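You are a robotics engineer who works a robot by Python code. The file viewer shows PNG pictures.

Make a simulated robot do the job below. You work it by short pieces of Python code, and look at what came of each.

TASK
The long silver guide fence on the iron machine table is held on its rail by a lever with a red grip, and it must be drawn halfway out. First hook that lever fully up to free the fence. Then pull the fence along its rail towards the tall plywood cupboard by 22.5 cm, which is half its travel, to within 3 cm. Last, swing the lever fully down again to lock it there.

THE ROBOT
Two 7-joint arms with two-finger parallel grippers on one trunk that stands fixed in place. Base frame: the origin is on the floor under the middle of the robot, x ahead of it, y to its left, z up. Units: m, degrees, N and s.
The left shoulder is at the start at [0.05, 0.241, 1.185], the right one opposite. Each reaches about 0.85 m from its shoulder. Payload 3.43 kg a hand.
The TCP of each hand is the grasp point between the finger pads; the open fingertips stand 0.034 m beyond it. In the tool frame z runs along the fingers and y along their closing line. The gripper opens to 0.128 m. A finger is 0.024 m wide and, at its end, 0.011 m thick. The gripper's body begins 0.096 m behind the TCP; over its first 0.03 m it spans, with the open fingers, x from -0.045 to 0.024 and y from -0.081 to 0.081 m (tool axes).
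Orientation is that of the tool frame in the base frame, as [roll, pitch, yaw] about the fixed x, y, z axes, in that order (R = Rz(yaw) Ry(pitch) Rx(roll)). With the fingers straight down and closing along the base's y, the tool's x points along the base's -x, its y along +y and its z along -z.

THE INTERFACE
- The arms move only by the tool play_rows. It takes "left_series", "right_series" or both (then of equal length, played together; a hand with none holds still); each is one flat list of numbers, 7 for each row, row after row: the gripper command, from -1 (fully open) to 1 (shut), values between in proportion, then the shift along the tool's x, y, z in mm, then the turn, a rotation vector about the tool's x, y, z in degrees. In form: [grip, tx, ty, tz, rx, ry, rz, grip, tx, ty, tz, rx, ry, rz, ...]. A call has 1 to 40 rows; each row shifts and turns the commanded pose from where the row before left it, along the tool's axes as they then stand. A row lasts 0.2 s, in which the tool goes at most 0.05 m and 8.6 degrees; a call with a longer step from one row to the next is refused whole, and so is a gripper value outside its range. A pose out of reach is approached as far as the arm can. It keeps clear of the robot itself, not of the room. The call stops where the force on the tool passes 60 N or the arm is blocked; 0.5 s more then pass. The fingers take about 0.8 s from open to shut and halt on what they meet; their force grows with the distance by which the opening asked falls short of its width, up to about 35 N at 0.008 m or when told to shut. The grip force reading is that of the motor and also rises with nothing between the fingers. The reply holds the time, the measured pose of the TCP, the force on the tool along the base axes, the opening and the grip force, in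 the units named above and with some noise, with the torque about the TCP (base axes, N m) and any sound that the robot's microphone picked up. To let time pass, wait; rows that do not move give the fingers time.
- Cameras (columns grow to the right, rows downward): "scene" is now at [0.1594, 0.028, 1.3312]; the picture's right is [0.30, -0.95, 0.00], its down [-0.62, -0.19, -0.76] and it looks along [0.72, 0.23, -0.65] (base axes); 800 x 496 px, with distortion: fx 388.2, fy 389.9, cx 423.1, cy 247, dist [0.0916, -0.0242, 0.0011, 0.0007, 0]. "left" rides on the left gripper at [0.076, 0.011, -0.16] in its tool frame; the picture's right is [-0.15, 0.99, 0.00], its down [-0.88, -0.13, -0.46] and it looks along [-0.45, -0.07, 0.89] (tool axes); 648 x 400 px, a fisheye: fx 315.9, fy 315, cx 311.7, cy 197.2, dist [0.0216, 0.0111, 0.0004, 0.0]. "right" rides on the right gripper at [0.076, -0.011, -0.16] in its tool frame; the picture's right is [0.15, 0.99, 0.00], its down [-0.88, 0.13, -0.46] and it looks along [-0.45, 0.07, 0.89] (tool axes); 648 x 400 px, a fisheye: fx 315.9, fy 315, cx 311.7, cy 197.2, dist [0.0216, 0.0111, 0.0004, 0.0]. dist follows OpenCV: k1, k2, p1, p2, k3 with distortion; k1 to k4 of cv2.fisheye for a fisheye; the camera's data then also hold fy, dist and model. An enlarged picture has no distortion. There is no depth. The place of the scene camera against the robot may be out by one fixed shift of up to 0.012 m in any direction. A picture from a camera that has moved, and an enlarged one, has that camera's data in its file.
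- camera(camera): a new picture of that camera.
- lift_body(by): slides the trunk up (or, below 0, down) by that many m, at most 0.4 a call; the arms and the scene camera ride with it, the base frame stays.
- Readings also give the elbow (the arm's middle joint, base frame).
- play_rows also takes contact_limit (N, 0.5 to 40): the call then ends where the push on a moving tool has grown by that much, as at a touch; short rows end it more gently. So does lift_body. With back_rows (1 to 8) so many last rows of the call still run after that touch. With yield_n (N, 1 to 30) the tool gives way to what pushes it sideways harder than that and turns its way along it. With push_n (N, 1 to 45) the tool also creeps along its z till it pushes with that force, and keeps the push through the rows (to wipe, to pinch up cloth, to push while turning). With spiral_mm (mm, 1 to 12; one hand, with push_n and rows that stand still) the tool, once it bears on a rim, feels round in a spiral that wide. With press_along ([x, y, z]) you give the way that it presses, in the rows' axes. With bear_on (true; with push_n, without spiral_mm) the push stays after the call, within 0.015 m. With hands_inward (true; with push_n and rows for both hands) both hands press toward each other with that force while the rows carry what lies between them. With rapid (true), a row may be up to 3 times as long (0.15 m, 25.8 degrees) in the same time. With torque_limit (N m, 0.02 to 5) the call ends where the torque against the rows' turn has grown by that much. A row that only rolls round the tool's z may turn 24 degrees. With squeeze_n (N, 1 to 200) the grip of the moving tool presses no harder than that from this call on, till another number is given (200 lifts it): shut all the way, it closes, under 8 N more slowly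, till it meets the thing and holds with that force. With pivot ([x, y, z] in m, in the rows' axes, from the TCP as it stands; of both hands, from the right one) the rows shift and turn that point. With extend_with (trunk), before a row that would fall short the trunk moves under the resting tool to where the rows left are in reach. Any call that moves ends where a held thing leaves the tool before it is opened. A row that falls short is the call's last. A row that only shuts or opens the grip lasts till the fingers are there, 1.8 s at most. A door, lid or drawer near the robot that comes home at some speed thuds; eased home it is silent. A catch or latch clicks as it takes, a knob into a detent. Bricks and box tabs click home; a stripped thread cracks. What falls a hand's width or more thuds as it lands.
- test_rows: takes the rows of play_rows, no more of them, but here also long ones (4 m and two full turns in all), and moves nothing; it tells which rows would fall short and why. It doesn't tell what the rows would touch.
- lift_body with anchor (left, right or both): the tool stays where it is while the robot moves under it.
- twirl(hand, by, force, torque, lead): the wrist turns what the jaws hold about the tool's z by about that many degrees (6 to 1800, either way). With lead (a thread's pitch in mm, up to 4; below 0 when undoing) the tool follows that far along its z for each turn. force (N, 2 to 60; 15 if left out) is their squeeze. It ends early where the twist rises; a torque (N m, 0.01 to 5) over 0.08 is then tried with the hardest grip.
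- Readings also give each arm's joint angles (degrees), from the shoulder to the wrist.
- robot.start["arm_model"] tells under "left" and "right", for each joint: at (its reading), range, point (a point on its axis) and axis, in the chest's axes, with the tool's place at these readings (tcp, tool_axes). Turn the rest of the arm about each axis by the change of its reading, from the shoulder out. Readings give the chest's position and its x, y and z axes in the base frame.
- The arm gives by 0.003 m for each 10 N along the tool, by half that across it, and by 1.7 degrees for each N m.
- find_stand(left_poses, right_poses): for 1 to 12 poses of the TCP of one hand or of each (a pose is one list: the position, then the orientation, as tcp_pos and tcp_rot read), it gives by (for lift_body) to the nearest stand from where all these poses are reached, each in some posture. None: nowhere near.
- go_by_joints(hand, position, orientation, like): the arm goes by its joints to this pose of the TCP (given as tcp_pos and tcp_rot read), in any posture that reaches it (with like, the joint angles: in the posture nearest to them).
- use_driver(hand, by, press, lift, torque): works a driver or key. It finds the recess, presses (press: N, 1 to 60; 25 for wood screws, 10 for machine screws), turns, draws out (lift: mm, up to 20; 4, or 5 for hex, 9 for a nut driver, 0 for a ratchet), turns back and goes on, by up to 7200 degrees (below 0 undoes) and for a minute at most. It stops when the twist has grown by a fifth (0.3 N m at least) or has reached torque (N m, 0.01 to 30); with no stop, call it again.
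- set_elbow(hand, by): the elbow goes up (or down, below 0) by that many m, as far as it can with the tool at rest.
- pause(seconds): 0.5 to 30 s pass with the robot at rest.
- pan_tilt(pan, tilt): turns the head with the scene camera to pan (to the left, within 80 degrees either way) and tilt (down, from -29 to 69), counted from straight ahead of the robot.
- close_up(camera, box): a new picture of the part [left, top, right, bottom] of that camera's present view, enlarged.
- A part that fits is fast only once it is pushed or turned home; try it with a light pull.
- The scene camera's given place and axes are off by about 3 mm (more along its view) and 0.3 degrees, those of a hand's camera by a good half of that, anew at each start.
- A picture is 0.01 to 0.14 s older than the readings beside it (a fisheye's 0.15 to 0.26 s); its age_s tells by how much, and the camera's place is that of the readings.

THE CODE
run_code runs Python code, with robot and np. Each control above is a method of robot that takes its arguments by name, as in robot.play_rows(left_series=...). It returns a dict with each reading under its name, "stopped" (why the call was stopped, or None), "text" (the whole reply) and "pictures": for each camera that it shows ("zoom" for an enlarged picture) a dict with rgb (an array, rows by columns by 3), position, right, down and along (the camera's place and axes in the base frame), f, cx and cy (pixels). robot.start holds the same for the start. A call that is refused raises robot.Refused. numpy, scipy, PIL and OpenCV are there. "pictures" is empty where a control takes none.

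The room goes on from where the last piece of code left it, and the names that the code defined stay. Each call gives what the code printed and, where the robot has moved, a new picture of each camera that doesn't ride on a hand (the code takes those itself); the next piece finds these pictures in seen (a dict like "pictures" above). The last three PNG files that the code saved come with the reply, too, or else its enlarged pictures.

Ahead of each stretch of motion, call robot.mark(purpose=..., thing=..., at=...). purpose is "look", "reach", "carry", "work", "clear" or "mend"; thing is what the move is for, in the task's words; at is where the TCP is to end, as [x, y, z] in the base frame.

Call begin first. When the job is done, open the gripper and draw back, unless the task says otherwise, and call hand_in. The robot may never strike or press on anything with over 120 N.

Request:
begin()

```text
The code runs in /workdir/runs/start0.
time: 0.0
left_tcp_pos: [0.3975, 0.4101, 1.1461]
left_tcp_rot: [-179.9, -0.1, -180.0]
left_force: [-0.2, 0.2, 0.0]
left_ft_torque: [-0.04, -0.03, 0.0]
left_opening: 0.1278
left_grip_force: 0.1
left_joint angles: [-13.3, 124.3, 23.8, 97.2, 124.0, -92.5, 19.3]
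left_elbow: [0.1109, 0.4916, 1.3571]
right_tcp_pos: [0.4394, 0.0238, 1.1486]
right_tcp_rot: [179.9, 0.0, 180.0]
right_force: [0.2, -0.1, 0.1]
right_ft_torque: [-0.01, 0.04, -0.03]
right_opening: 0.128
right_grip_force: 0.1
right_joint angles: [120.2, 5.3, -94.4, 74.1, -60.6, 96.7, -110.6]
right_elbow: [0.3185, -0.2529, 1.3403]
trunk travel left (down, up): [-0.356, 0.045]
chest position: [-0.0002, -0.0004, 1.1846]
chest axes: [[1.0, 0.0004, 0.0], [-0.0004, 1.0, 0.0], [0.0, 0.0, 1.0]]
head pan, tilt: [17.3, 40.6]
at 0 s; pictures: scene
```

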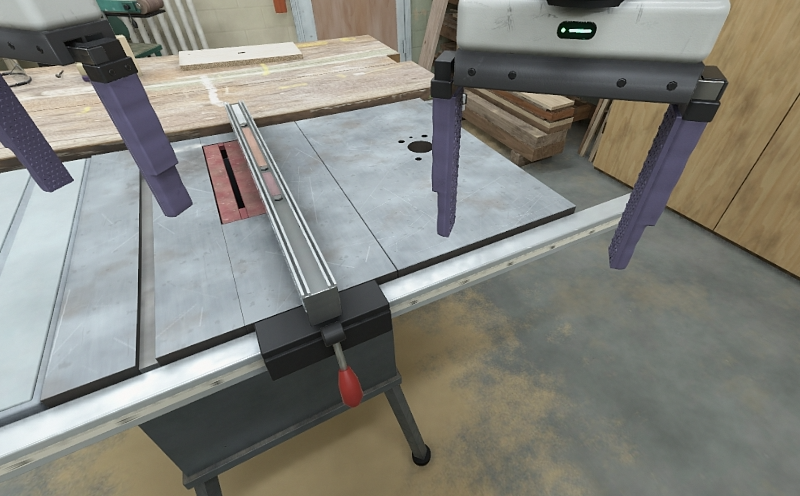

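```python
from PIL import Image
print(robot.start.keys())
for k,v in robot.start.items():
    if k!='pictures': print(k,v)
P0=robot.start['pictures']['scene']
print({k:v for k,v in P0.items() if k!='rgb'})
L0=robot.camera(camera='left')['pictures']['left']
R0=robot.camera(camera='right')['pictures']['right']
Z0=robot.close_up(camera='scene',box=[240,260,420,420])['pictures']['zoom']
for n,p in (('L0',L0),('R0',R0),('Z0',Z0)):
    Image.fromarray(p['rgb']).save(n+'.png'); print(n,p['rgb'].shape,{k:v for k,v in p.items() if k!='rgb'})
```

```text
dict_keys(['stopped', 'text', 'time', 'left_tcp_pos', 'left_tcp_rot', 'left_force', 'left_ft_torque', 'left_opening', 'left_grip_force', 'left_joint angles', 'left_elbow', 'right_tcp_pos', 'right_tcp_rot', 'right_force', 'right_ft_torque', 'right_opening', 'right_grip_force', 'right_joint angles', 'right_elbow', 'trunk travel left (down, up)', 'chest position', 'chest axes', 'head pan, tilt', 'pictures', 'arm_model'])
stopped None
text time: 0.0
left_tcp_pos: [0.3975, 0.4101, 1.1461]
left_tcp_rot: [-179.9, -0.1, -180.0]
left_force: [-0.2, 0.2, 0.0]
left_ft_torque: [-0.04, -0.03, 0.0]
left_opening: 0.1278
left_grip_force: 0.1
left_joint angles: [-13.3, 124.3, 23.8, 97.2, 124.0, -92.5, 19.3]
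left_elbow: [0.1109, 0.4916, 1.3571]
right_tcp_pos: [0.4394, 0.0238, 1.1486]
right_tcp_rot: [179.9, 0.0, 180.0]
right_force: [0.2, -0.1, 0.1]
right_ft_torque: [-0.01, 0.04, -0.03]
right_opening: 0.128
right_grip_force: 0.1
right_joint angles: [120.2, 5.3, -94.4, 74.1, -60.6, 96.7, -110.6]
right_elbow: [0.3185, -0.2529, 1.3403]
trunk travel left (down, up): [-0.356, 0.045]
chest position: [-0.0002, -0.0004, 1.1846]
chest axes: [[1.0, 0.0004, 0.0], [-0.0004, 1.0, 0.0], [0.0, 0.0, 1.0]]
head pan, tilt: [17.3, 40.6]
time 0.0
left_tcp_pos [0.3975, 0.4101, 1.1461]
left_tcp_rot [-179.9, -0.1, -180.0]
left_force [-0.2, 0.2, 0.0]
left_ft_torque [-0.04, -0.03, 0.0]
left_opening 0.1278
left_grip_force 0.1
left_joint angles [-13.3, 124.3, 23.8, 97.2, 124.0, -92.5, 19.3]
left_elbow [0.1109, 0.4916, 1.3571]
right_tcp_pos [0.4394, 0.0238, 1.1486]
right_tcp_rot [179.9, 0.0, 180.0]
right_force [0.2, -0.1, 0.1]
right_ft_torque [-0.01, 0.04, -0.03]
right_opening 0.128
right_grip_force 0.1
right_joint angles [120.2, 5.3, -94.4, 74.1, -60.6, 96.7, -110.6]
right_elbow [0.3185, -0.2529, 1.3403]
trunk travel left (down, up) [-0.356, 0.045]
chest position [-0.0002, -0.0004, 1.1846]
chest axes [[1.0, 0.0004, 0.0], [-0.0004, 1.0, 0.0], [0.0, 0.0, 1.0]]
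head pan, tilt [17.3, 40.6]
arm_model {'left': {'at': [-13.33, 124.28, 23.83, 97.21, 123.95, -92.53, 19.27], 'range': [[-66.0, 170.0], [-23.0, 147.0], [-147.0, 147.0], [2.0, 144.0], [-164.0, 164.0], [-115.0, 115.0], [-172.0, 172.0]], 'point': [[0.05, 0.1767, 0.0], [0.05, 0.2411, 0.0], [0.0621, 0.318, 0.051], [0.1096, 0.4927, 0.1722], [0.2052, 0.4769, 0.1876], [0.3976, 0.4097, 0.1966], [0.3976, 0.4097, 0.1416]], 'axis': [[0.0, -1.0, 0.0], [0.973, 0.0, -0.2306], [-0.1299, -0.8263, -0.5481], [0.2189, 0.5153, -0.8286], [-0.9431, 0.3295, -0.0442], [-0.3298, -0.9441, -0.0001], [-0.0001, -0.0001, 1.0]], 'slides': [False, False, False, False, False, False, False], 'tcp': [0.3976, 0.4097, -0.0394], 'tool_axes': [[-1.0, -0.0003, -0.0001], [-0.0003, 1.0, 0.0001], [0.0001, 0.0001, -1.0]]}, 'right': {'at': [120.17, 5.25, -94.43, 74.12, -60.63, 96.68, -110.57], 'range': [[-66.0, 170.0], [-23.0, 147.0], [-147.0, 147.0], [2.0, 144.0], [-164.0, 164.0], [-115.0, 115.0], [-172.0, 172.0]], 'point': [[0.05, -0.1768, 0.0], [0.05, -0.2412, 0.0], [0.1301, -0.2497, 0.0465], [0.3192, -0.2497, 0.1547], [0.3687, -0.1676, 0.1757], [0.4398, 0.0221, 0.1995], [0.4398, 0.0221, 0.1445]], 'axis': [[0.0, -1.0, 0.0], [0.5025, 0.0, -0.8646], [0.8609, -0.0916, 0.5004], [-0.4949, 0.077, 0.8655], [0.3489, 0.9299, 0.1168], [-0.9363, 0.3513, 0.0], [0.0002, 0.0005, -1.0]], 'slides': [False, False, False, False, False, False, False], 'tcp': [0.4399, 0.0222, -0.0365], 'tool_axes': [[-1.0, -0.0001, -0.0002], [-0.0001, 1.0, 0.0005], [0.0002, 0.0005, -1.0]]}}
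{'position': array([0.1594, 0.028 , 1.3312]), 'right': array([ 0.2985, -0.9544,  0.    ]), 'down': array([-0.6217, -0.1944, -0.7587]), 'along': array([ 0.7241,  0.2264, -0.6514]), 'f': 388.2, 'cx': 423.1, 'cy': 247.0, 'fy': 389.9, 'dist': array([ 0.0916, -0.0242,  0.0011,  0.0007,  0.    ]), 'model': 'radial', 'age_s': 0.036}
L0 (400, 648, 3) {'position': array([0.321 , 0.4197, 1.3051]), 'right': array([1.459e-01, 9.893e-01, 1.000e-04]), 'down': array([ 0.8799, -0.1298,  0.4571]), 'along': array([ 0.4522, -0.0666, -0.8894]), 'f': 315.9, 'cx': 311.7, 'cy': 197.2, 'fy': 315.0, 'dist': array([0.0216, 0.0111, 0.0004, 0.    ]), 'model': 'fisheye', 'age_s': 0.192}
R0 (400, 648, 3) {'position': array([0.3637, 0.0101, 1.309 ]), 'right': array([-1.461e-01,  9.892e-01,  8.000e-04]), 'down': array([0.8812, 0.1298, 0.4547]), 'along': array([ 0.4497,  0.0671, -0.8906]), 'f': 315.9, 'cx': 311.7, 'cy': 197.2, 'fy': 315.0, 'dist': array([0.0216, 0.0111, 0.0004, 0.    ]), 'model': 'fisheye', 'age_s': 0.226}
Z0 (499, 800, 3) {'position': array([0.1594, 0.028 , 1.3312]), 'right': array([ 0.2985, -0.9544,  0.    ]), 'down': array([-0.6217, -0.1944, -0.7587]), 'along': array([ 0.7241,  0.2264, -0.6514]), 'f': 1237.5, 'cx': 691.6, 'cy': -40.3, 'age_s': 0.036}
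at 0 s; pictures: L0.png, R0.png, Z0.png
```

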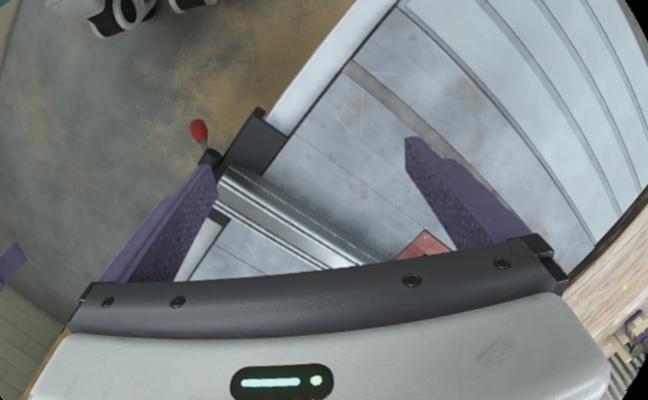

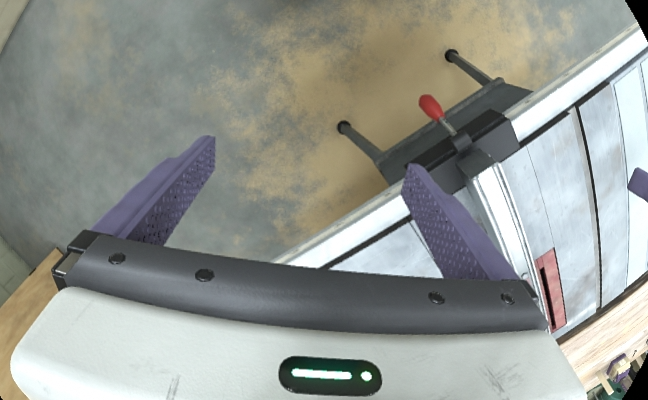

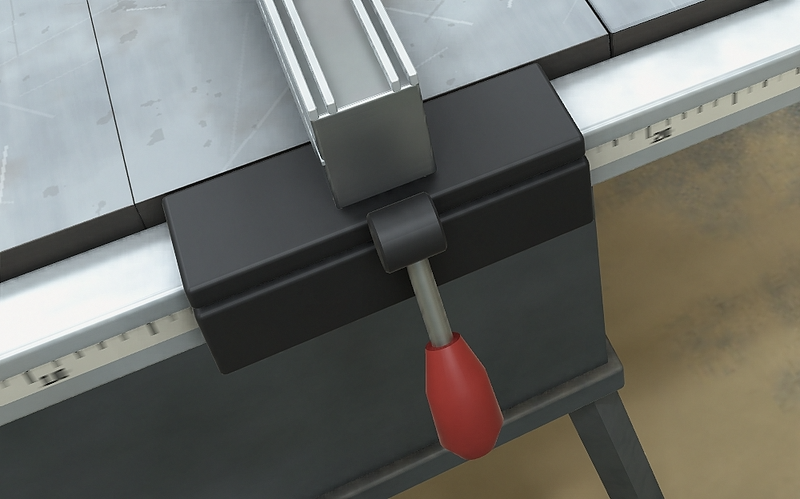

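```python
import cv2
from scipy.spatial.transform import Rotation as Rot
np.set_printoptions(precision=4,suppress=True)
def ray(p,u,v):
    K=np.array([[p['f'],0,p['cx']],[0,p.get('fy',p['f']),p['cy']],[0,0,1.]])
    pt=np.array([[[u,v]]],float)
    if p.get('model')=='fisheye': x=cv2.fisheye.undistortPoints(pt,K,np.array(p['dist'],float))[0,0]
    elif 'dist' in p: x=cv2.undistortPoints(pt,K,np.array(p['dist'],float))[0,0]
    else: x=np.array([(u-p['cx'])/p['f'],(v-p['cy'])/p['f']])
    d=x[0]*p['right']+x[1]*p['down']+p['along']
    return np.array(p['position']),d/np.linalg.norm(d)
def proj(p,X):
    X=np.atleast_2d(np.array(X,float))-p['position']
    c=np.stack([X@p['right'],X@p['down'],X@p['along']],1)
    K=np.array([[p['f'],0,p['cx']],[0,p.get('fy',p['f']),p['cy']],[0,0,1.]])
    if p.get('model')=='fisheye': return cv2.fisheye.projectPoints(c[None],np.zeros(3),np.zeros(3),K,np.array(p['dist'],float))[0][0]
    return cv2.projectPoints(c,np.zeros(3),np.zeros(3),K,np.array(p.get('dist',np.zeros(5)),float))[0][:,0]
def tri(*obs):
    A=np.zeros((3,3));b=np.zeros(3);rs=[ray(*o) for o in obs]
    for o,d in rs:
        M=np.eye(3)-np.outer(d,d);A+=M;b+=M@o
    X=np.linalg.solve(A,b)
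    return X,[float(np.linalg.norm(np.cross(X-o,d))) for o,d in rs]
def onz(p,u,v,z):
    o,d=ray(p,u,v);return o+d*(z-o[2])/d[2]
def zoom(cam,box,name):
    p=robot.close_up(camera=cam,box=box)['pictures']['zoom'];Image.fromarray(p['rgb']).save(name+'.png');return p
ZL=zoom('left',[160,95,310,225],'ZL')
ZR=zoom('right',[385,75,535,205],'ZR')
print(ZL['rgb'].shape,ZR['rgb'].shape)
print(tri((P0,349,386),(L0,199,130),(R0,431,106)))
print(tri((P0,332,333),(L0,211,159),(R0,462,141)))
```

```text
(648, 648, 3) (648, 648, 3)
(array([0.4179, 0.2175, 0.8114]), [0.004172043917724655, 0.002547853384805462, 0.0017792637926247947])
(array([0.4507, 0.2521, 0.8799]), [0.004111026072941209, 0.0024681898212044803, 0.0021135681874883475])
at 0 s; pictures: ZL.png, ZR.png
```

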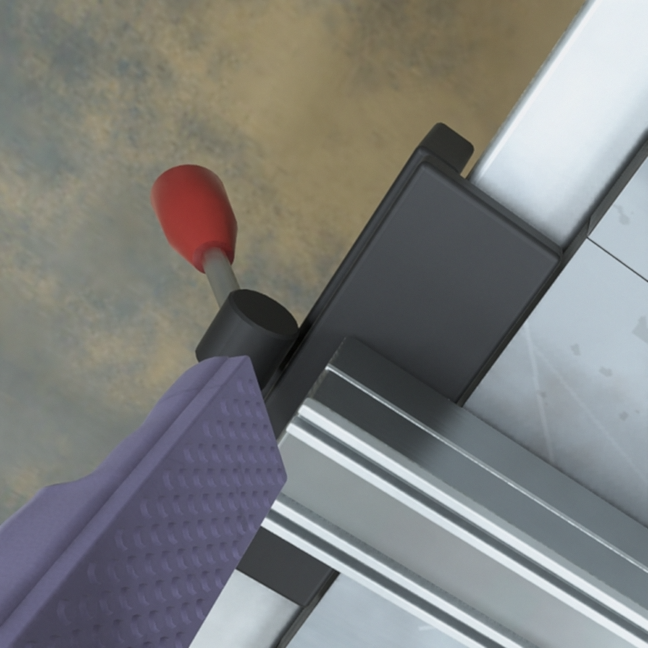

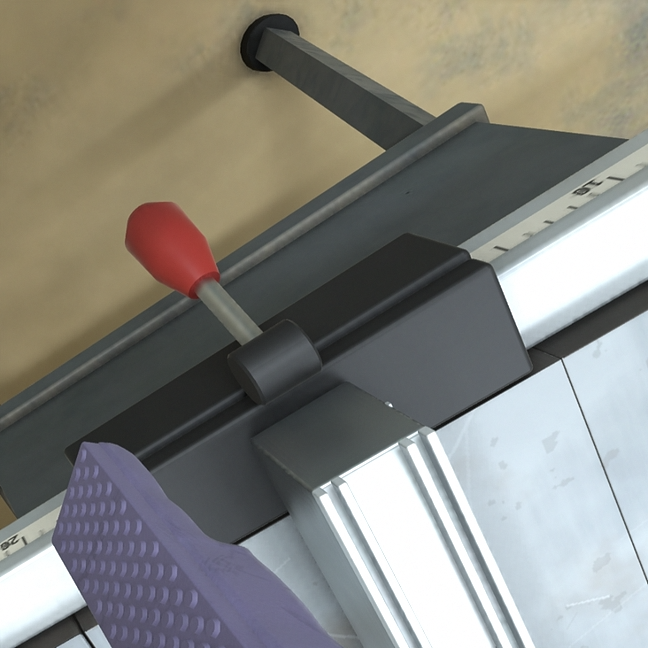

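```python
pts={'car_LB':[(164,197),(563,256),(533,372)],'car_LF':[(192,306),(424,162),(491,264)],'plateBL':[(222,374),(440,123),(407,233)],
'fenceBL':[(339,208),(347,337),(346,381)],'fenceBR':[(435,173),None,(252,438)],'neck':[(443,343),(215,258),(204,286)],'hub':[(407,233),(247,340),(274,362)],
'gripfat':[(468,417),(190,200),(160,234)],'fenceTL':[(309,113),(305,402),(430,430)],'fenceTR':[(417,76),None,(313,491)],'plateBR':[(594,222),None,(66,450)]}
for k,v in pts.items():
    ob=[(p,*q) for p,q in zip((Z0,ZL,ZR),v) if q]
    print(k,*tri(*ob), ' LR',tri(*ob[1:]) if len(ob)==3 else '')
ZA=zoom('scene',[380,170,660,330],'ZA')
ZB=zoom('scene',[0,320,280,490],'ZB')
ZC=zoom('scene',[140,90,420,330],'ZC')
```

```text
car_LB [0.4402 0.3706 0.8733] [0.005700060714657595, 0.0031665925567362597, 0.003277569168679181]  LR (array([0.4421, 0.3688, 0.8772]), [0.0005783302558198079, 0.0005783302558197961])
car_LF [0.3983 0.3285 0.8699] [0.008439768804292879, 0.005354608442187436, 0.004993796134773366]  LR (array([0.4011, 0.3273, 0.8782]), [0.00024794929936185477, 0.00024794929936183536])
plateBL [0.3959 0.3259 0.8147] [0.00648703295778662, 0.0043359405793908625, 0.0027947963082558445]  LR (array([0.3985, 0.3241, 0.8194]), [0.00025917750254021016, 0.0002591775025402503])
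fenceBL [0.4563 0.2868 0.8778] [0.006012358948922566, 0.004045229486488846, 0.002339546534066111]  LR (array([0.4583, 0.2853, 0.8815]), [0.00040526743163074645, 0.000405267431630666])
fenceBR [0.4966 0.2663 0.8569] [0.0012095515753872785, 0.0012095515753873243]  LR 
neck [0.4315 0.2294 0.8326] [0.006103503460013283, 0.0038937300716447463, 0.0030582982144534217]  LR (array([0.4335, 0.2286, 0.8377]), [3.162578864185076e-05, 3.1625788641821196e-05])
hub [0.4521 0.2504 0.8791] [0.005831054903826427, 0.0036752929165385206, 0.0027335101928590297]  LR (array([0.4539, 0.2493, 0.8831]), [7.83193363364749e-06, 7.831933633722552e-06])
gripfat [0.4149 0.2137 0.8018] [0.004838040432359534, 0.0027458691850563402, 0.003010901458997918]  LR (array([0.4166, 0.2132, 0.8062]), [0.0006143053934515982, 0.0006143053934518405])
fenceTL [0.4562 0.2875 0.9409] [0.0056778718071695605, 0.0034211912644702158, 0.0025715345098876645]  LR (array([0.4582, 0.2858, 0.9433]), [2.189513858891312e-05, 2.189513858899473e-05])
fenceTR [0.4959 0.2634 0.9252] [0.0004474490195412087, 0.0004474490195412421]  LR 
plateBR [0.537  0.2025 0.7931] [0.00191395019772526, 0.0019139501977253248]  LR
at 0 s; pictures: ZA.png, ZB.png, ZC.png
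```

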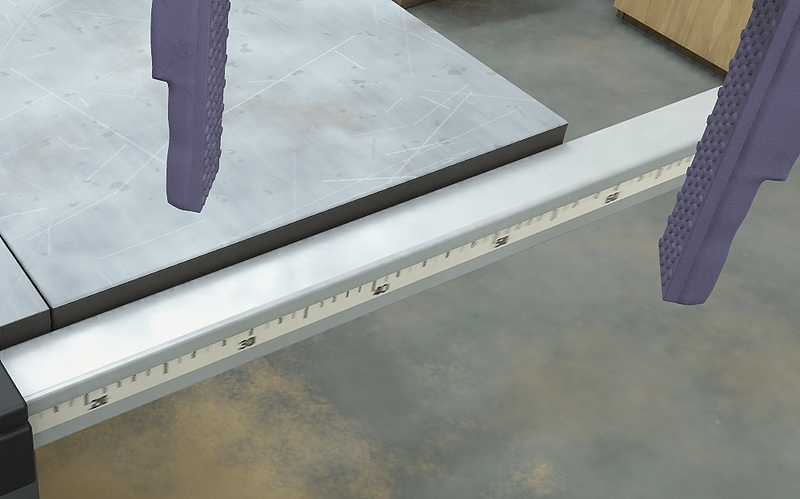

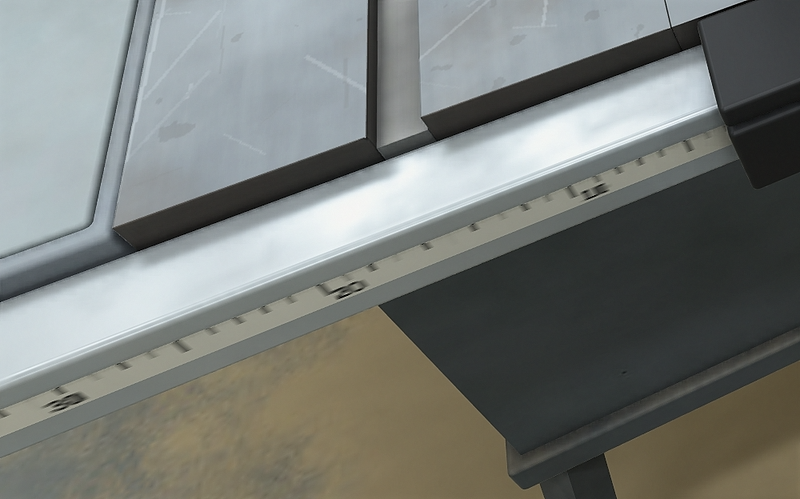

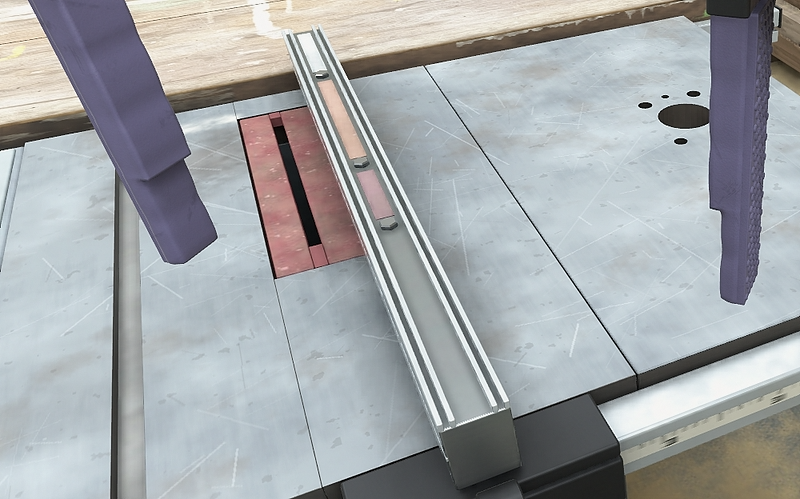

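```python
from scipy.optimize import least_squares
XL={k:tri((ZL,*v[1]),(ZR,*v[2]))[0] for k,v in pts.items() if v[1]}
def sh(p,s):
    q=dict(p);q['position']=p['position']+s;return q
def res(s):
    return np.concatenate([proj(sh(Z0,s),XL[k])[0]-pts[k][0] for k in XL]+[s/0.004])
r=least_squares(res,np.zeros(3));S=r.x;print(S,r.fun)
Z0s=sh(Z0,S)
for k,v in pts.items():
    ob=[(p,*q) for p,q in zip((Z0s,ZL,ZR),v) if q]
    print(k,*tri(*ob))
# table edge
zt=0.875
a=onz(sh(ZA,S),567,124,zt);b=onz(sh(ZA,S),51,308,zt);c=onz(sh(ZB,S),114,229,zt);d=onz(sh(ZB,S),367,137,zt)
print(a,b,c,d)
for u,v in((a,c),(b,c),(a,b)):
    e=u-v;print(np.degrees(np.arctan2(e[1],e[0])),np.linalg.norm(e))
zf=0.943
f=[onz(sh(ZC,S),*q,zf) for q in[(436,428),(508,401),(285,30),(320,25)]];print(f)
for u,v in((f[2],f[0]),(f[3],f[1]),(f[1],f[0])):
    e=u-v;print(np.degrees(np.arctan2(e[1],e[0])),np.linalg.norm(e))
print([onz(Z0s,*q,0.878) for q in [(164,197),(192,306),(584,140),(539,62)]])
```

```text
[0.011  0.0008 0.0009] [ -0.7919   1.6864  -4.4111 -12.929    2.1543   0.552    1.6089   1.3952
  -0.2481  -0.2234   0.3501   1.0722  -1.8053   4.7395   3.2067   3.9449
   2.7454   0.2046   0.2129]
car_LB [0.4422 0.3687 0.8776] [0.00047261601655475857, 0.0008257966759037898, 0.00036397851397787517]
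car_LF [0.4007 0.327  0.8743] [0.0029838533113093336, 0.0014506037394309663, 0.002557329642574923]
plateBL [0.3983 0.3244 0.8199] [0.0005609144789858723, 0.0003514875161582084, 0.00048158417464282176]
fenceBL [0.4582 0.2855 0.882 ] [0.00048334558889802045, 0.00032960094373811434, 0.0006586930982505829]
fenceBR [0.4895 0.2534 0.8822] [0.00013751492560300587, 0.0001375149256028791]
neck [0.4335 0.2286 0.8375] [9.353576729506221e-05, 1.4752810697411726e-05, 0.0001012777865769351]
hub [0.454  0.2494 0.8834] [0.0002421453724985797, 0.00011071806804895028, 0.00020221259088707701]
gripfat [0.4171 0.2131 0.8073] [0.0012600668970817355, 0.0013314247434170225, 0.00019629942668425223]
fenceTL [0.458  0.2862 0.9445] [0.0010895835995754434, 0.00030768856955667783, 0.001001000082936921]
fenceTR [0.4888 0.2507 0.9468] [0.0017308907902538744, 0.0017308907902539514]
plateBR [0.5275 0.1929 0.8225] [0.0006019991411899175, 0.0006019991411899461]
[ 0.8907 -0.0696  0.875 ] [0.6089 0.2113 0.875 ] [0.2776 0.5377 0.875 ] [0.3442 0.4726 0.875 ]
-44.72492864013038 0.8629103681518844
-44.57429670738755 0.4649716638116919
-44.900933124790484 0.39794218877768156
[array([0.4589, 0.289 , 0.943 ]), array([0.4941, 0.2563, 0.943 ]), array([0.9953, 0.8218, 0.943 ]), array([1.0228, 0.7903, 0.943 ])]
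44.80706828363046 0.7559968481462785
45.29218300560911 0.7514847534093545
-42.94527941743014 0.04811041863057355
[array([0.4425, 0.3684, 0.878 ]), array([0.3962, 0.3218, 0.878 ]), array([0.5324, 0.1963, 0.878 ]), array([0.5747, 0.2374, 0.878 ])]
at 0 s; pictures: none, as the robot has not moved
```

```python
from scipy.spatial.transform import Slerp
ang=np.radians(-44.8)
U=np.array([np.cos(ang),np.sin(ang),0]);N=np.array([-np.sin(ang),np.cos(ang),0]);Zv=np.array([0,0,1.])
H=np.array([0.454,0.2494,0.8833])
def loc(X): X=np.array(X)-H; return np.array([X@U,X@N,X[2]])
def Rt(phi):
    f=np.radians(phi);z=N*np.cos(f)-Zv*np.sin(f);y=-U;return np.stack([np.cross(y,z),y,z],1)
def lev(th,r,s=0): t=np.radians(th);return H+s*U+r*(-N*np.cos(t)+Zv*np.sin(t))
def pose(r): return np.array(r['right_tcp_pos']),Rot.from_euler('xyz',r['right_tcp_rot'],degrees=True).as_matrix()
def gcmd(w): return float(np.clip(1-2*w/0.128,-1,1))
def rows(p,R,way):
    out=[]
    for q,Q,g in way:
        out+=[g,*(R.T@(q-p)*1000),*Rot.from_matrix(R.T@Q).as_rotvec(degrees=True)];p,R=q,Q
    return [float(x) for x in out]
def ease(n):
    t=np.arange(1,n+1)/n;return 0.6*(3*t*t-2*t**3)+0.4*t
def bez(P,t):
    P=[np.array(x) for x in P]
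    while len(P)>1:P=[a*(1-t)+b*t for a,b in zip(P,P[1:])]
    return P[0]
def path(P,Ra,Rb,ga,gb,n):
    sl=Slerp([0,1],Rot.from_matrix([Ra,Rb]))
    return [(bez(P,t),sl(min(t,1)).as_matrix(),ga+(gb-ga)*min(t,1)) for t in ease(n)]
def show(r):
    p,R=pose(r);F=np.array(r['right_force']);T=np.array(r['right_ft_torque']);l=loc(p)
    print('t',r['time'],'stop',r['stopped'],'\n p',p,'loc',l,'th %.1f r %.4f'%(np.degrees(np.arctan2(l[2],-l[1])),np.hypot(l[1],l[2])),'phi %.1f'%np.degrees(np.arctan2(-R[2,2],R[:,2]@N)),'\n F(u,n,z)',np.array([F@U,F@N,F[2]]),'T',np.array([T@U,T@N,T[2]]),'open',r['right_opening'],'gf',r['right_grip_force'],'\n q',r['right_joint angles'],'elbow',r['right_elbow'])
for k in XL: print(k,loc(XL[k]))
p,R=pose(robot.start)
for phi0 in (5,15,25):
    G=lev(-56.5,0.088);pre=G-0.075*Rt(phi0)[:,2]
    w=path([p,pre-0.06*Rt(phi0)[:,2]+0.06*Zv,pre],R,Rt(phi0),-1,gcmd(0.065),15)
    w2=[(G,Rt(phi0),0)]+[(lev(-56.5+d,0.088),Rt(phi0+d),0) for d in range(6,97,6)]
    print(phi0,robot.test_rows(right_series=rows(p,R,w+w2))['text'])
```

```text
car_LB [-0.0926  0.0763 -0.0061]
car_LF [-0.0924  0.018  -0.0051]
plateBL [-0.0921  0.0139 -0.0639]
fenceBL [-0.0223  0.0285 -0.0018]
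neck [ 0.0001 -0.0292 -0.0456]
hub [ 0.     -0.0001 -0.0002]
gripfat [-0.001  -0.052  -0.0771]
fenceTL [-0.0227  0.0288  0.06  ]
5 right hand would fall short: row 10, 11, 12, 13, 14, 15, 16, 17, 18, 19, 20, 21, 29, 30, 31, 32 (row 10: the arm would meet the robot's body; short by 0.013 m and 4.0 degrees; no clear posture reaches the last pose from here; it does with the tool turned by [30.0, 0.0, -4.0] degrees about the base axes; with extend_with the robot looks for a place from which the rows are in reach)
15 right hand would fall short: row 11, 12, 13, 14, 15, 16, 17, 18, 19, 20, 28, 29, 30, 31, 32 (row 11: the arm would meet the robot's body; short by 0.013 m and 4.0 degrees; no clear posture reaches the last pose from here; it does with the tool turned by [29.0, -1.0, -8.0] degrees about the base axes; with extend_with the robot looks for a place from which the rows are in reach)
25 right hand would fall short: row 12, 13, 14, 15, 16, 17, 18, 26, 27, 28, 29, 30, 31, 32 (row 12: joint 5 at its end (1 is at the shoulder); short by 0.006 m and 2.0 degrees; no clear posture reaches the last pose from here; with extend_with the robot looks for a place from which the rows are in reach)
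at 0 s; pictures: scene
```

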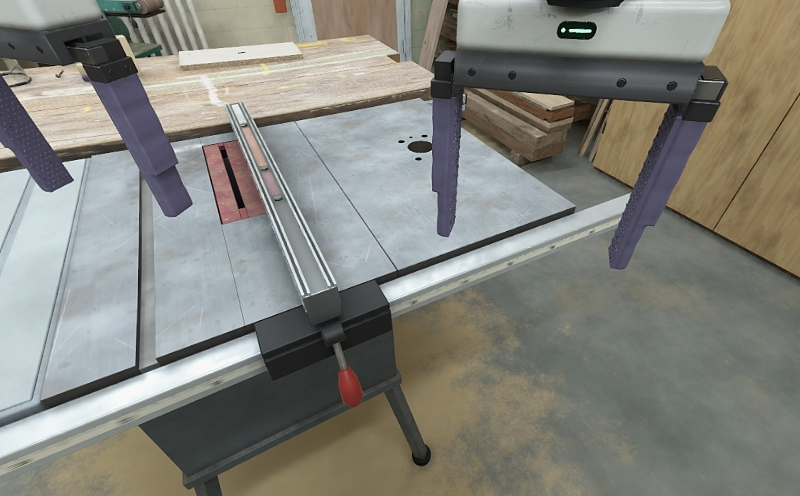

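```python
def eul(R): return [float(x) for x in Rot.from_matrix(R).as_euler('xyz',degrees=True)]
for phi0 in (25,30,35,40,45):
    G=lev(-56.5,0.088);pre=G-0.06*Rt(phi0)[:,2]
    w=path([p,pre-0.02*Rt(phi0)[:,2]+0.08*Zv,pre],R,Rt(phi0),-1,gcmd(0.065),15)
    w2=[(G,Rt(phi0),0)]+[(lev(-56.5+d,0.088),Rt(phi0+d*0.5),0) for d in range(6,97,6)]
    print(phi0,robot.test_rows(right_series=rows(p,R,w+w2))['text'])
for phi0 in (0,10,20,30):
    ps=[[*map(float,lev(-56.5+d,0.088,s)),*eul(Rt(phi0+d))] for s in (0,0.225) for d in (0,30,60,75)]
    ps.append([*map(float,lev(-56.5,0.088)-0.05*Rt(phi0)[:,2]),*eul(Rt(phi0))])
    print(phi0,robot.find_stand(right_poses=ps)['text'],'| L',robot.find_stand(left_poses=ps)['text'])
```

```text
25 right hand would fall short: row 12, 13, 14, 15, 16, 17, 18, 19, 20 (row 12: joint 5 at its end (1 is at the shoulder); short by 0.005 m and 2.0 degrees; another posture of the arm reaches the last pose; with extend_with the robot looks for a place from which the rows are in reach)
30 right hand would fall short: row 13, 14, 15, 16, 17, 18, 32 (row 13: joint 5 at its end (1 is at the shoulder); short by 0.006 m and 2.0 degrees; another posture of the arm reaches the last pose; with extend_with the robot looks for a place from which the rows are in reach)
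35 right hand would fall short: row 14, 15, 16, 17, 31, 32 (row 14: the arm would meet the robot's body; short by 0.004 m and 1.0 degrees; no clear posture reaches the last pose from here; it does with the tool turned by [10.0, 11.0, 2.0] degrees about the base axes; with extend_with the robot looks for a place from which the rows are in reach)
40 right hand would fall short: row 30, 31, 32 (row 30: the arm would meet the robot's body; short by 0.009 m and 3.0 degrees; no clear posture reaches the last pose from here; it does with the tool turned by [11.0, 11.0, 1.0] degrees about the base axes; with extend_with the robot looks for a place from which the rows are in reach)
45 right hand would fall short: row 29, 30, 31, 32 (row 29: the arm would meet the robot's body; short by 0.008 m and 3.0 degrees; no clear posture reaches the last pose from here; it does with the tool turned by [15.0, 0.0, -1.0] degrees about the base axes; with extend_with the robot looks for a place from which the rows are in reach)
solution.py:74: UserWarning: Gimbal lock detected. Setting third angle to zero since it is not possible to uniquely determine all angles.
0 by: -0.2 | L by: None
10 by: None | L by: None
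20 by: None | L by: None
30 by: None | L by: 0.0
at 0 s; pictures: scene
```

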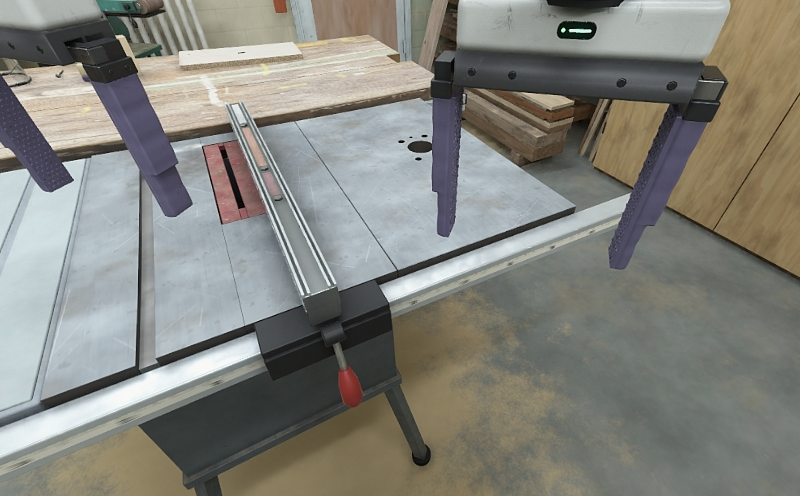

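```python
phi0=40
G=lev(-56.5,0.090);pre=G-0.06*Rt(phi0)[:,2]
w=path([p,pre-0.03*Rt(phi0)[:,2]+0.05*Zv,pre],R,Rt(phi0),-1,gcmd(0.065),14)
rw=rows(p,R,w);a=np.array(rw).reshape(-1,7);print(np.linalg.norm(a[:,1:4],axis=1).max(),np.linalg.norm(a[:,4:],axis=1).max())
t=robot.test_rows(right_series=rw)['text'];print(t)
if 'would fall short' not in t:
    robot.mark(purpose='reach',thing='lever with a red grip',at=[float(x) for x in G])
    r=robot.play_rows(right_series=rw);show(r);cp,cR=w[-1][:2]
    R1=robot.camera(camera='right')['pictures']['right'];Image.fromarray(R1['rgb']).save('R1.png')
    c=proj(R1,lev(-56.5,0.05))[0];print(c,proj(R1,[H,G]))
    ZR1=zoom('right',[int(c[0]-110),max(0,int(c[1]-110)),int(c[0]+110),int(c[1]+110)],'ZR1')
```

```text
37.30856301419439 6.134941137393781
every row is in reach
t 3.6 stop None 
 p [0.3871 0.1805 0.8474] loc [ 0.0011 -0.096  -0.0359] th -20.5 r 0.1025 phi 40.0 
 F(u,n,z) [0.6391 0.7756 0.5   ] T [ 0.0001  0.0424 -0.01  ] open 0.0638 gf 0.0 
 q [89.9, -9.5, -126.5, 104.3, -162.3, 55.6, -70.5] elbow [0.3544, -0.1753, 1.1731]
[308.1711 205.5216] [[299.6342 259.4945]
 [316.0236 156.1055]]
at 4 s; pictures: scene, R1.png, ZR1.png
```

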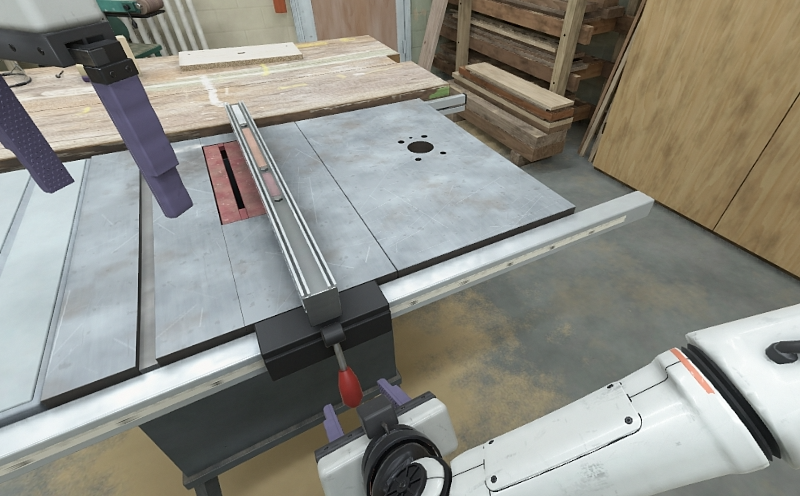

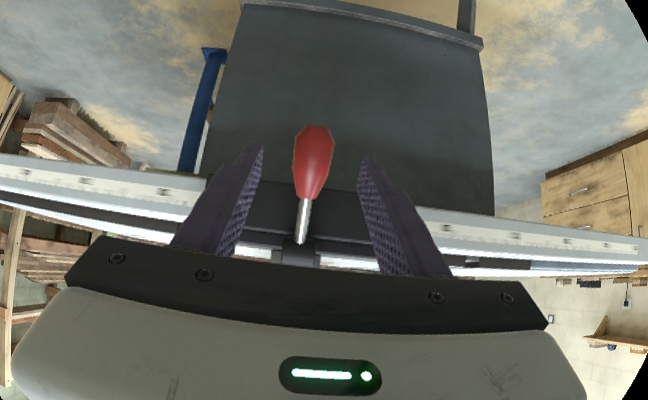

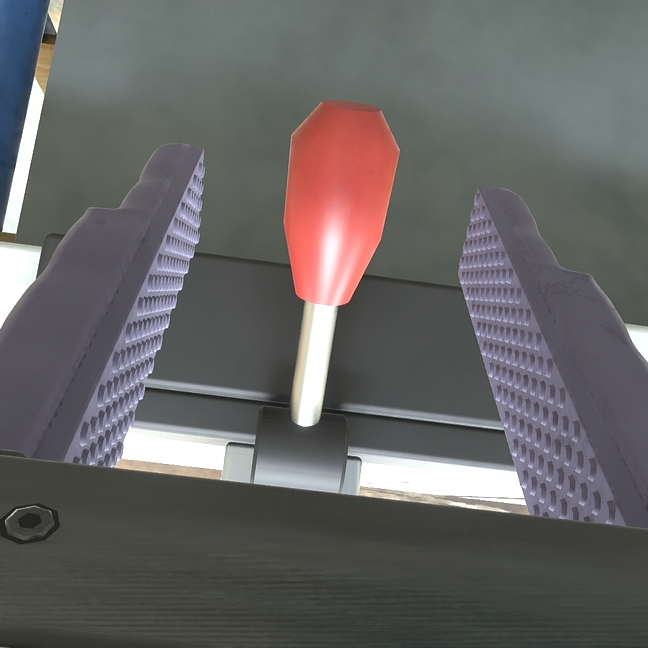

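```python
def onu(p,u,v,s=0):
    o,d=ray(p,u,v);return o+d*((s-(o-H)@U)/(d@U))
for k,q in (('neck',(324,297)),('gripfat',(345,144))):
    X,e=tri((ZR1,*q),(ZL,*pts[k][1]),(ZR,*pts[k][2]),(Z0s,*pts[k][0]));l=loc(X);print(k,l,np.array(e),np.degrees(np.arctan2(l[2],-l[1])),np.hypot(l[1],l[2]))
for rr in (0,0.017,0.054,0.075,0.09,0.095,0.1,0.11): print(rr,proj(ZR1,lev(-56.5,rr)))
print(np.linalg.norm(G-ZR1['position'])*109/ZR1['f'])
REF=robot.close_up(camera='scene',box=[230,170,630,418])['pictures']['zoom'];Image.fromarray(REF['rgb']).save('REF.png')
```

```text
neck [ 0.0006 -0.0287 -0.0477] [0.0013 0.0008 0.001  0.0007] -58.928407327349134 0.05568422988265343
gripfat [ 0.0006 -0.0507 -0.0832] [0.0038 0.0028 0.0027 0.0034] -58.65756575412741 0.09743694936266904
0 [[302.6557 470.1919]]
0.017 [[310.294  421.9169]]
0.054 [[328.1776 308.8904]]
0.075 [[339.1785 239.3637]]
0.09 [[347.4541 187.0609]]
0.095 [[350.2948 169.1078]]
0.1 [[353.178  150.8855]]
0.11 [[359.0761 113.6089]]
0.0299881098645823
at 4 s; pictures: REF.png
```

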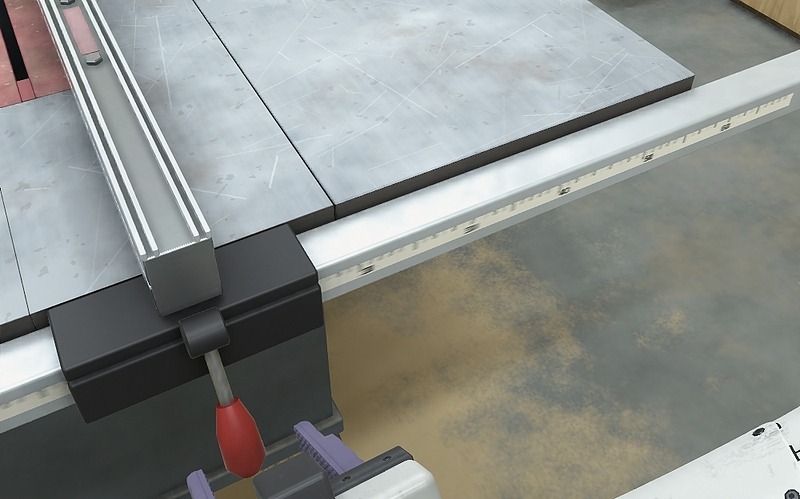

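```python
TH0=-58.5;RG=0.093;S0=0.0005
G=lev(TH0,RG,S0)
w=path([cp,G],cR,Rt(40),gcmd(0.065),gcmd(0.05),4)+[(G,Rt(40),1)]
rw=rows(cp,cR,w)
wt=[(lev(TH0+d,RG,S0),Rt(40+0.42*d),1) for d in range(3,94,3)]
t=robot.test_rows(right_series=rows(cp,cR,w+wt))['text'];print(t)
t=robot.test_rows(right_series=rw)['text'];print(t)
if 'would fall short' not in t:
    robot.mark(purpose='reach',thing='lever with a red grip',at=[float(x) for x in G])
    r=robot.play_rows(right_series=rw,squeeze_n=30);show(r);cp,cR=w[-1][:2]
    R2=robot.camera(camera='right')['pictures']['right'];Image.fromarray(R2['rgb']).save('R2.png')
    Z2=zoom('scene',[240,280,440,440],'Z2')
```

```text
every row is in reach
every row is in reach
t 6.1 stop None 
 p [0.4195 0.2149 0.8027] loc [-0.0002 -0.0488 -0.0806] th -58.8 r 0.0942 phi 40.3 
 F(u,n,z) [-2.9703 -0.1311 -0.1   ] T [ 0.021  -0.0637 -0.1   ] open 0.0292 gf 26.6 
 q [79.1, -11.6, -124.0, 87.8, -163.3, 48.8, -80.1] elbow [0.3434, -0.162, 1.1127]
at 6 s; pictures: scene, R2.png, Z2.png
```

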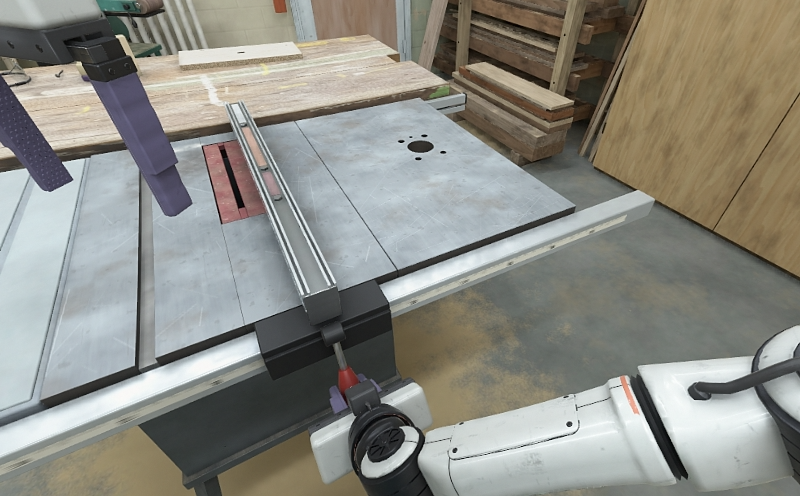

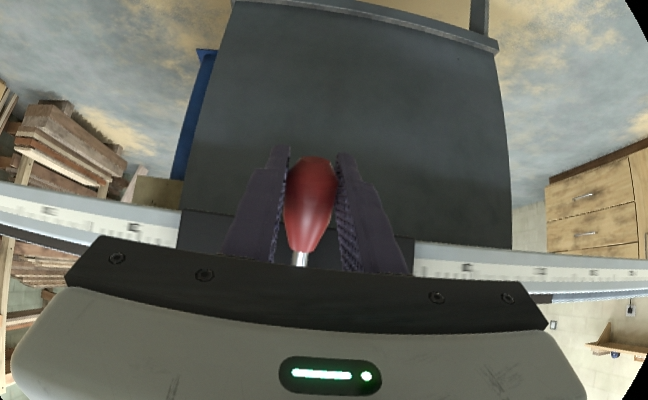

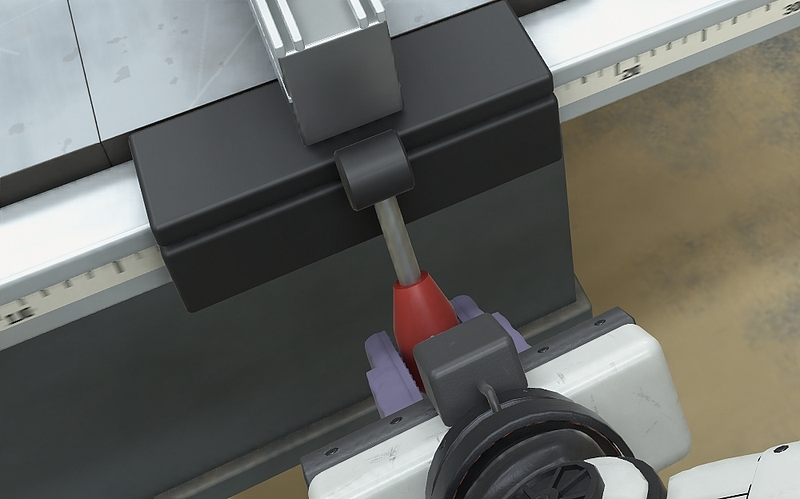

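```python
S0=0.0
def phi_of(th): return 40+0.42*(th-TH0)
wt=[(lev(TH0+d,RG,S0),Rt(phi_of(TH0+d)),1) for d in np.arange(2.5,91,2.5)]
robot.mark(purpose='work',thing='lever with a red grip',at=[float(x) for x in wt[-1][0]])
r=robot.play_rows(right_series=rows(cp,cR,wt),contact_limit=16);show(r);print(r['text'])
R3=robot.camera(camera='right')['pictures']['right'];Image.fromarray(R3['rgb']).save('R3.png')
ZL3=zoom('left',[130,75,310,225],'ZL3')
Z3=zoom('scene',[240,260,440,420],'Z3')
```

```text
t 13.3 stop stopped in row 33 (right hand): the force on the tool changed by as much as was asked; the commanded pose now lies on the row's line, as far along as the tool got 
 p [0.3925 0.1875 0.9076] loc [-0.     -0.0873  0.0243] th 15.6 r 0.0906 phi 72.9 
 F(u,n,z) [-0.5524  3.8203 -3.2   ] T [ 0.0138 -0.0849 -0.04  ] open 0.0292 gf 27.3 
 q [100.5, -14.1, -109.1, 83.6, -91.5, 59.2, -125.3] elbow [0.3433, -0.1477, 1.2324]
time: 13.3
left_tcp_pos: [0.398, 0.4103, 1.1457]
left_tcp_rot: [-179.9, -0.1, -180.0]
left_force: [-1.0, -0.3, 0.3]
left_ft_torque: [-0.02, 0.04, -0.01]
left_opening: 0.1278
left_grip_force: 0.0
left_joint angles: [-13.3, 124.3, 23.8, 97.2, 124.0, -92.6, 19.3]
left_elbow: [0.1111, 0.4949, 1.3558]
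right_tcp_pos: [0.3925, 0.1875, 0.9076]
right_tcp_rot: [-180.0, 17.1, -134.6]
right_force: [2.3, 3.1, -3.2]
right_ft_torque: [-0.05, -0.07, -0.04]
right_opening: 0.0292
right_grip_force: 27.3
right_joint angles: [100.5, -14.1, -109.1, 83.6, -91.5, 59.2, -125.3]
right_elbow: [0.3433, -0.1477, 1.2324]
right joints allow a turn about the tool's z of: [300.0, -40.0]
trunk travel left (down, up): [-0.355, 0.046]
chest position: [0.0007, 0.0008, 1.1839]
chest axes: [[1.0, 0.0, -0.0004], [0.0, 1.0, -0.0004], [0.0004, 0.0004, 1.0]]
head pan, tilt: [17.3, 40.7]
stopped in row 33 (right hand): the force on the tool changed by as much as was asked; the commanded pose now lies on the row's line, as far along as the tool got
at 13 s; pictures: scene, R3.png, ZL3.png, Z3.png
```

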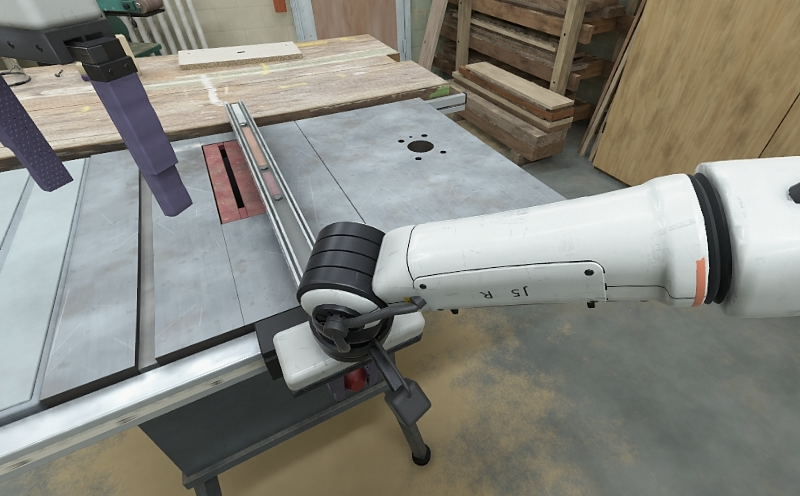

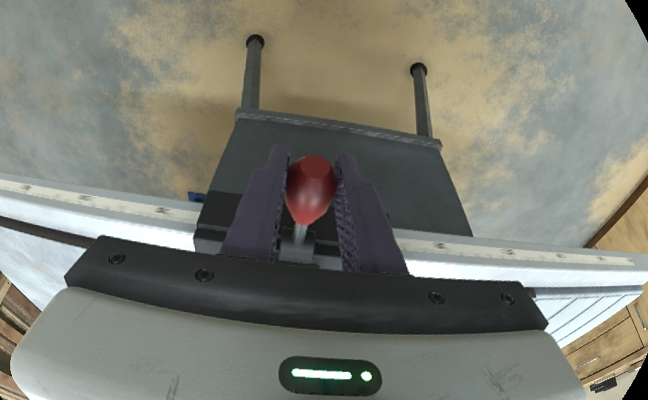

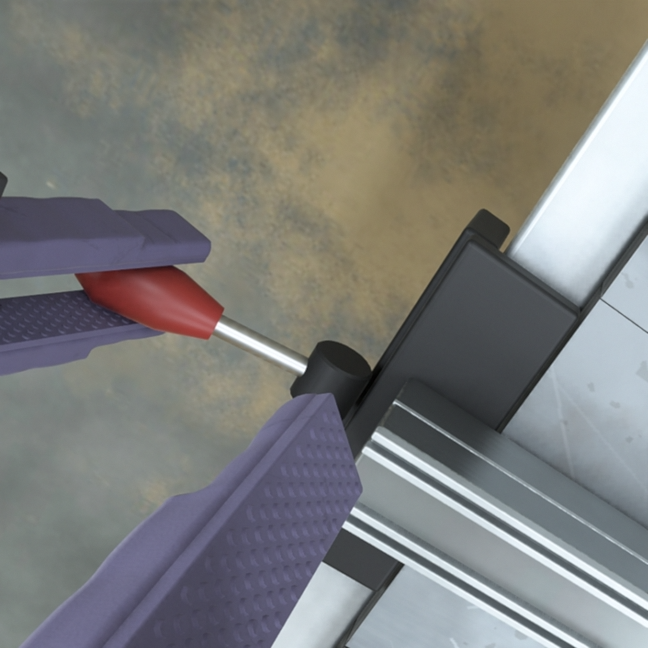

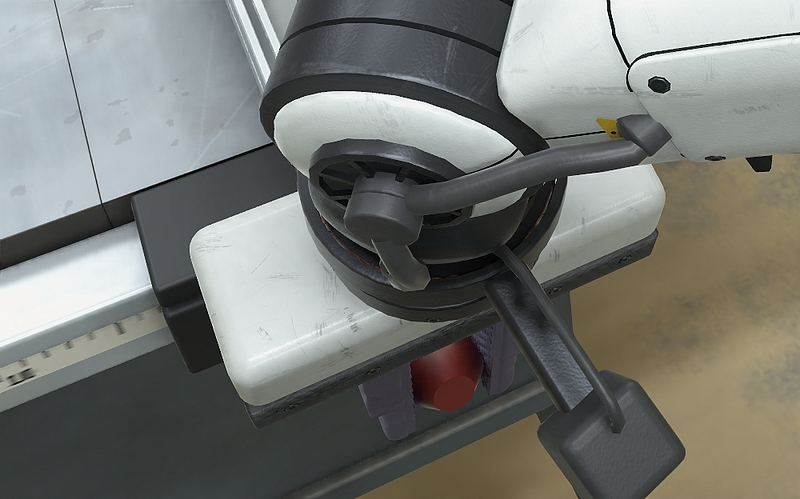

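```python
def lang(X): l=loc(X);return l,round(float(np.degrees(np.arctan2(l[2],-l[1]))),1),round(float(np.hypot(l[1],l[2])),4)
print('neck',lang(onu(ZL3,215,323)))
X,e=tri((sh(Z3,S),454,393),(R3,315,168));print('tip',lang(X),e)
print(lang(onu(R3,315,168)))
for th in (5,10,15,20,25): print(th,proj(ZL3,lev(th,0.0555)),proj(sh(Z3,S),lev(th,0.115)),proj(R3,lev(th,0.115)))
p,R=pose(r)
def at(u,n,z): return H+u*U+n*N+z*Zv
for ph in (45,50,55,60):
    FG=at(0,0.062,0.045)
    w=path([p,p-0.075*R[:,2],FG+0.10*Zv-0.045*N,FG],R,Rt(ph),gcmd(0.05),gcmd(0.085),10)
    w2=path([FG,FG+0.225*U],Rt(ph),Rt(ph),1,1,15)
    print(ph,robot.test_rows(right_series=rows(p,R,w+w2))['text'])
print(loc(r['left_tcp_pos']))
```

```text
neck (array([-0.    , -0.0516,  0.009 ]), 9.9, 0.0523)
tip (array([ 0.0015, -0.0998,  0.0176]), 10.0, 0.1013) [0.00017922252247710738, 0.00017922252247701558]
(array([-0.    , -0.0873,  0.0017]), 1.1, 0.0873)
5 [[210.9248 315.4032]] [[466.4352 437.9288]] [[321.9969 139.1268]]
10 [[207.7852 319.4052]] [[462.4211 421.361 ]] [[321.267  151.6507]]
15 [[205.5471 323.9905]] [[457.5081 402.6755]] [[320.1908 166.4619]]
20 [[204.2568 329.1339]] [[451.7275 382.0341]] [[318.7501 183.4708]]
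25 [[203.9517 334.8024]] [[445.1279 359.6419]] [[316.9444 202.4291]]
45 right hand would fall short: row 9, 10 (row 9: the arm would meet the robot's body; short by 0.006 m and 1.0 degrees; another posture of the arm reaches the last pose; with extend_with the robot looks for a place from which the rows are in reach)
50 right hand would fall short: row 8, 9, 10 (row 8: the arm would meet the robot's body; short by 0.013 m and 1.0 degrees; another posture of the arm reaches the last pose; with extend_with the robot looks for a place from which the rows are in reach)
55 right hand would fall short: row 7, 8, 9, 10 (row 7: the arm would meet the robot's body; short by 0.007 m and 1.0 degrees; another posture of the arm reaches the last pose; with extend_with the robot looks for a place from which the rows are in reach)
60 right hand would fall short: row 7, 8, 9, 10 (row 7: the arm would meet the robot's body; short by 0.028 m and 2.0 degrees; another posture of the arm reaches the last pose; with extend_with the robot looks for a place from which the rows are in reach)
[-0.1531  0.0747  0.2624]
at 13 s; pictures: scene
```

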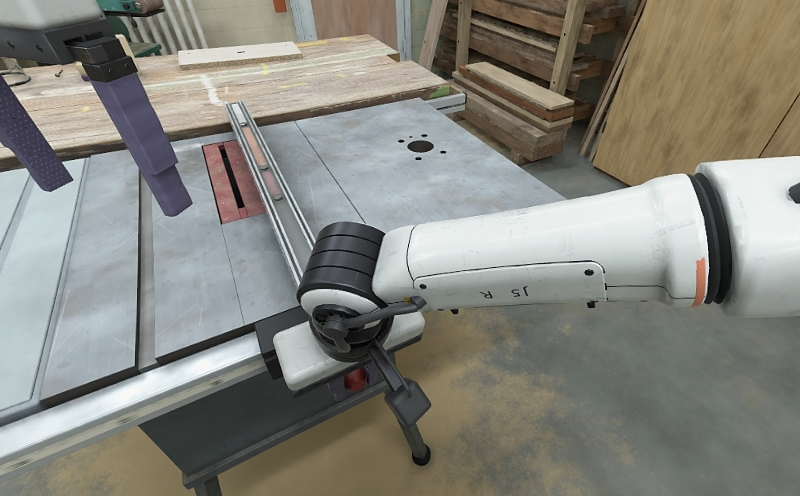

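```python
ZL3b=zoom('left',[140,125,240,185],'ZL3b')
ZR3=zoom('right',[240,130,380,280],'ZR3')
Z3b=zoom('scene',[310,350,410,412],'Z3b')
print(ZL3b['position'],ZL['position'],ZL3b['along'],ZL['along'],Z3b['position'],Z3b['along'])
for k in ('car_LB','plateBL','fenceBL','fenceTL','hub'): print(k,proj(ZL3,XL[k]),proj(sh(Z3,S),XL[k]))
```

```text
[0.322  0.4211 1.3036] [0.321  0.4197 1.3051] [ 0.4506 -0.0662 -0.8902] [ 0.4522 -0.0666 -0.8894] [0.1598 0.0283 1.3305] [ 0.7239  0.2259 -0.6519]
car_LB [[577.3899 316.4938]] [[130.4113 197.7758]]
plateBL [[479.7302 209.2331]] [[191.5108 373.8502]]
fenceBL [[405.4402 378.5117]] [[308.0821 208.4721]]
fenceTL [[371.696  430.9248]] [[279.5957 115.8806]]
hub [[326.3205 381.6675]] [[374.9258 233.1686]]
at 13 s; pictures: ZL3b.png, ZR3.png, Z3b.png
```

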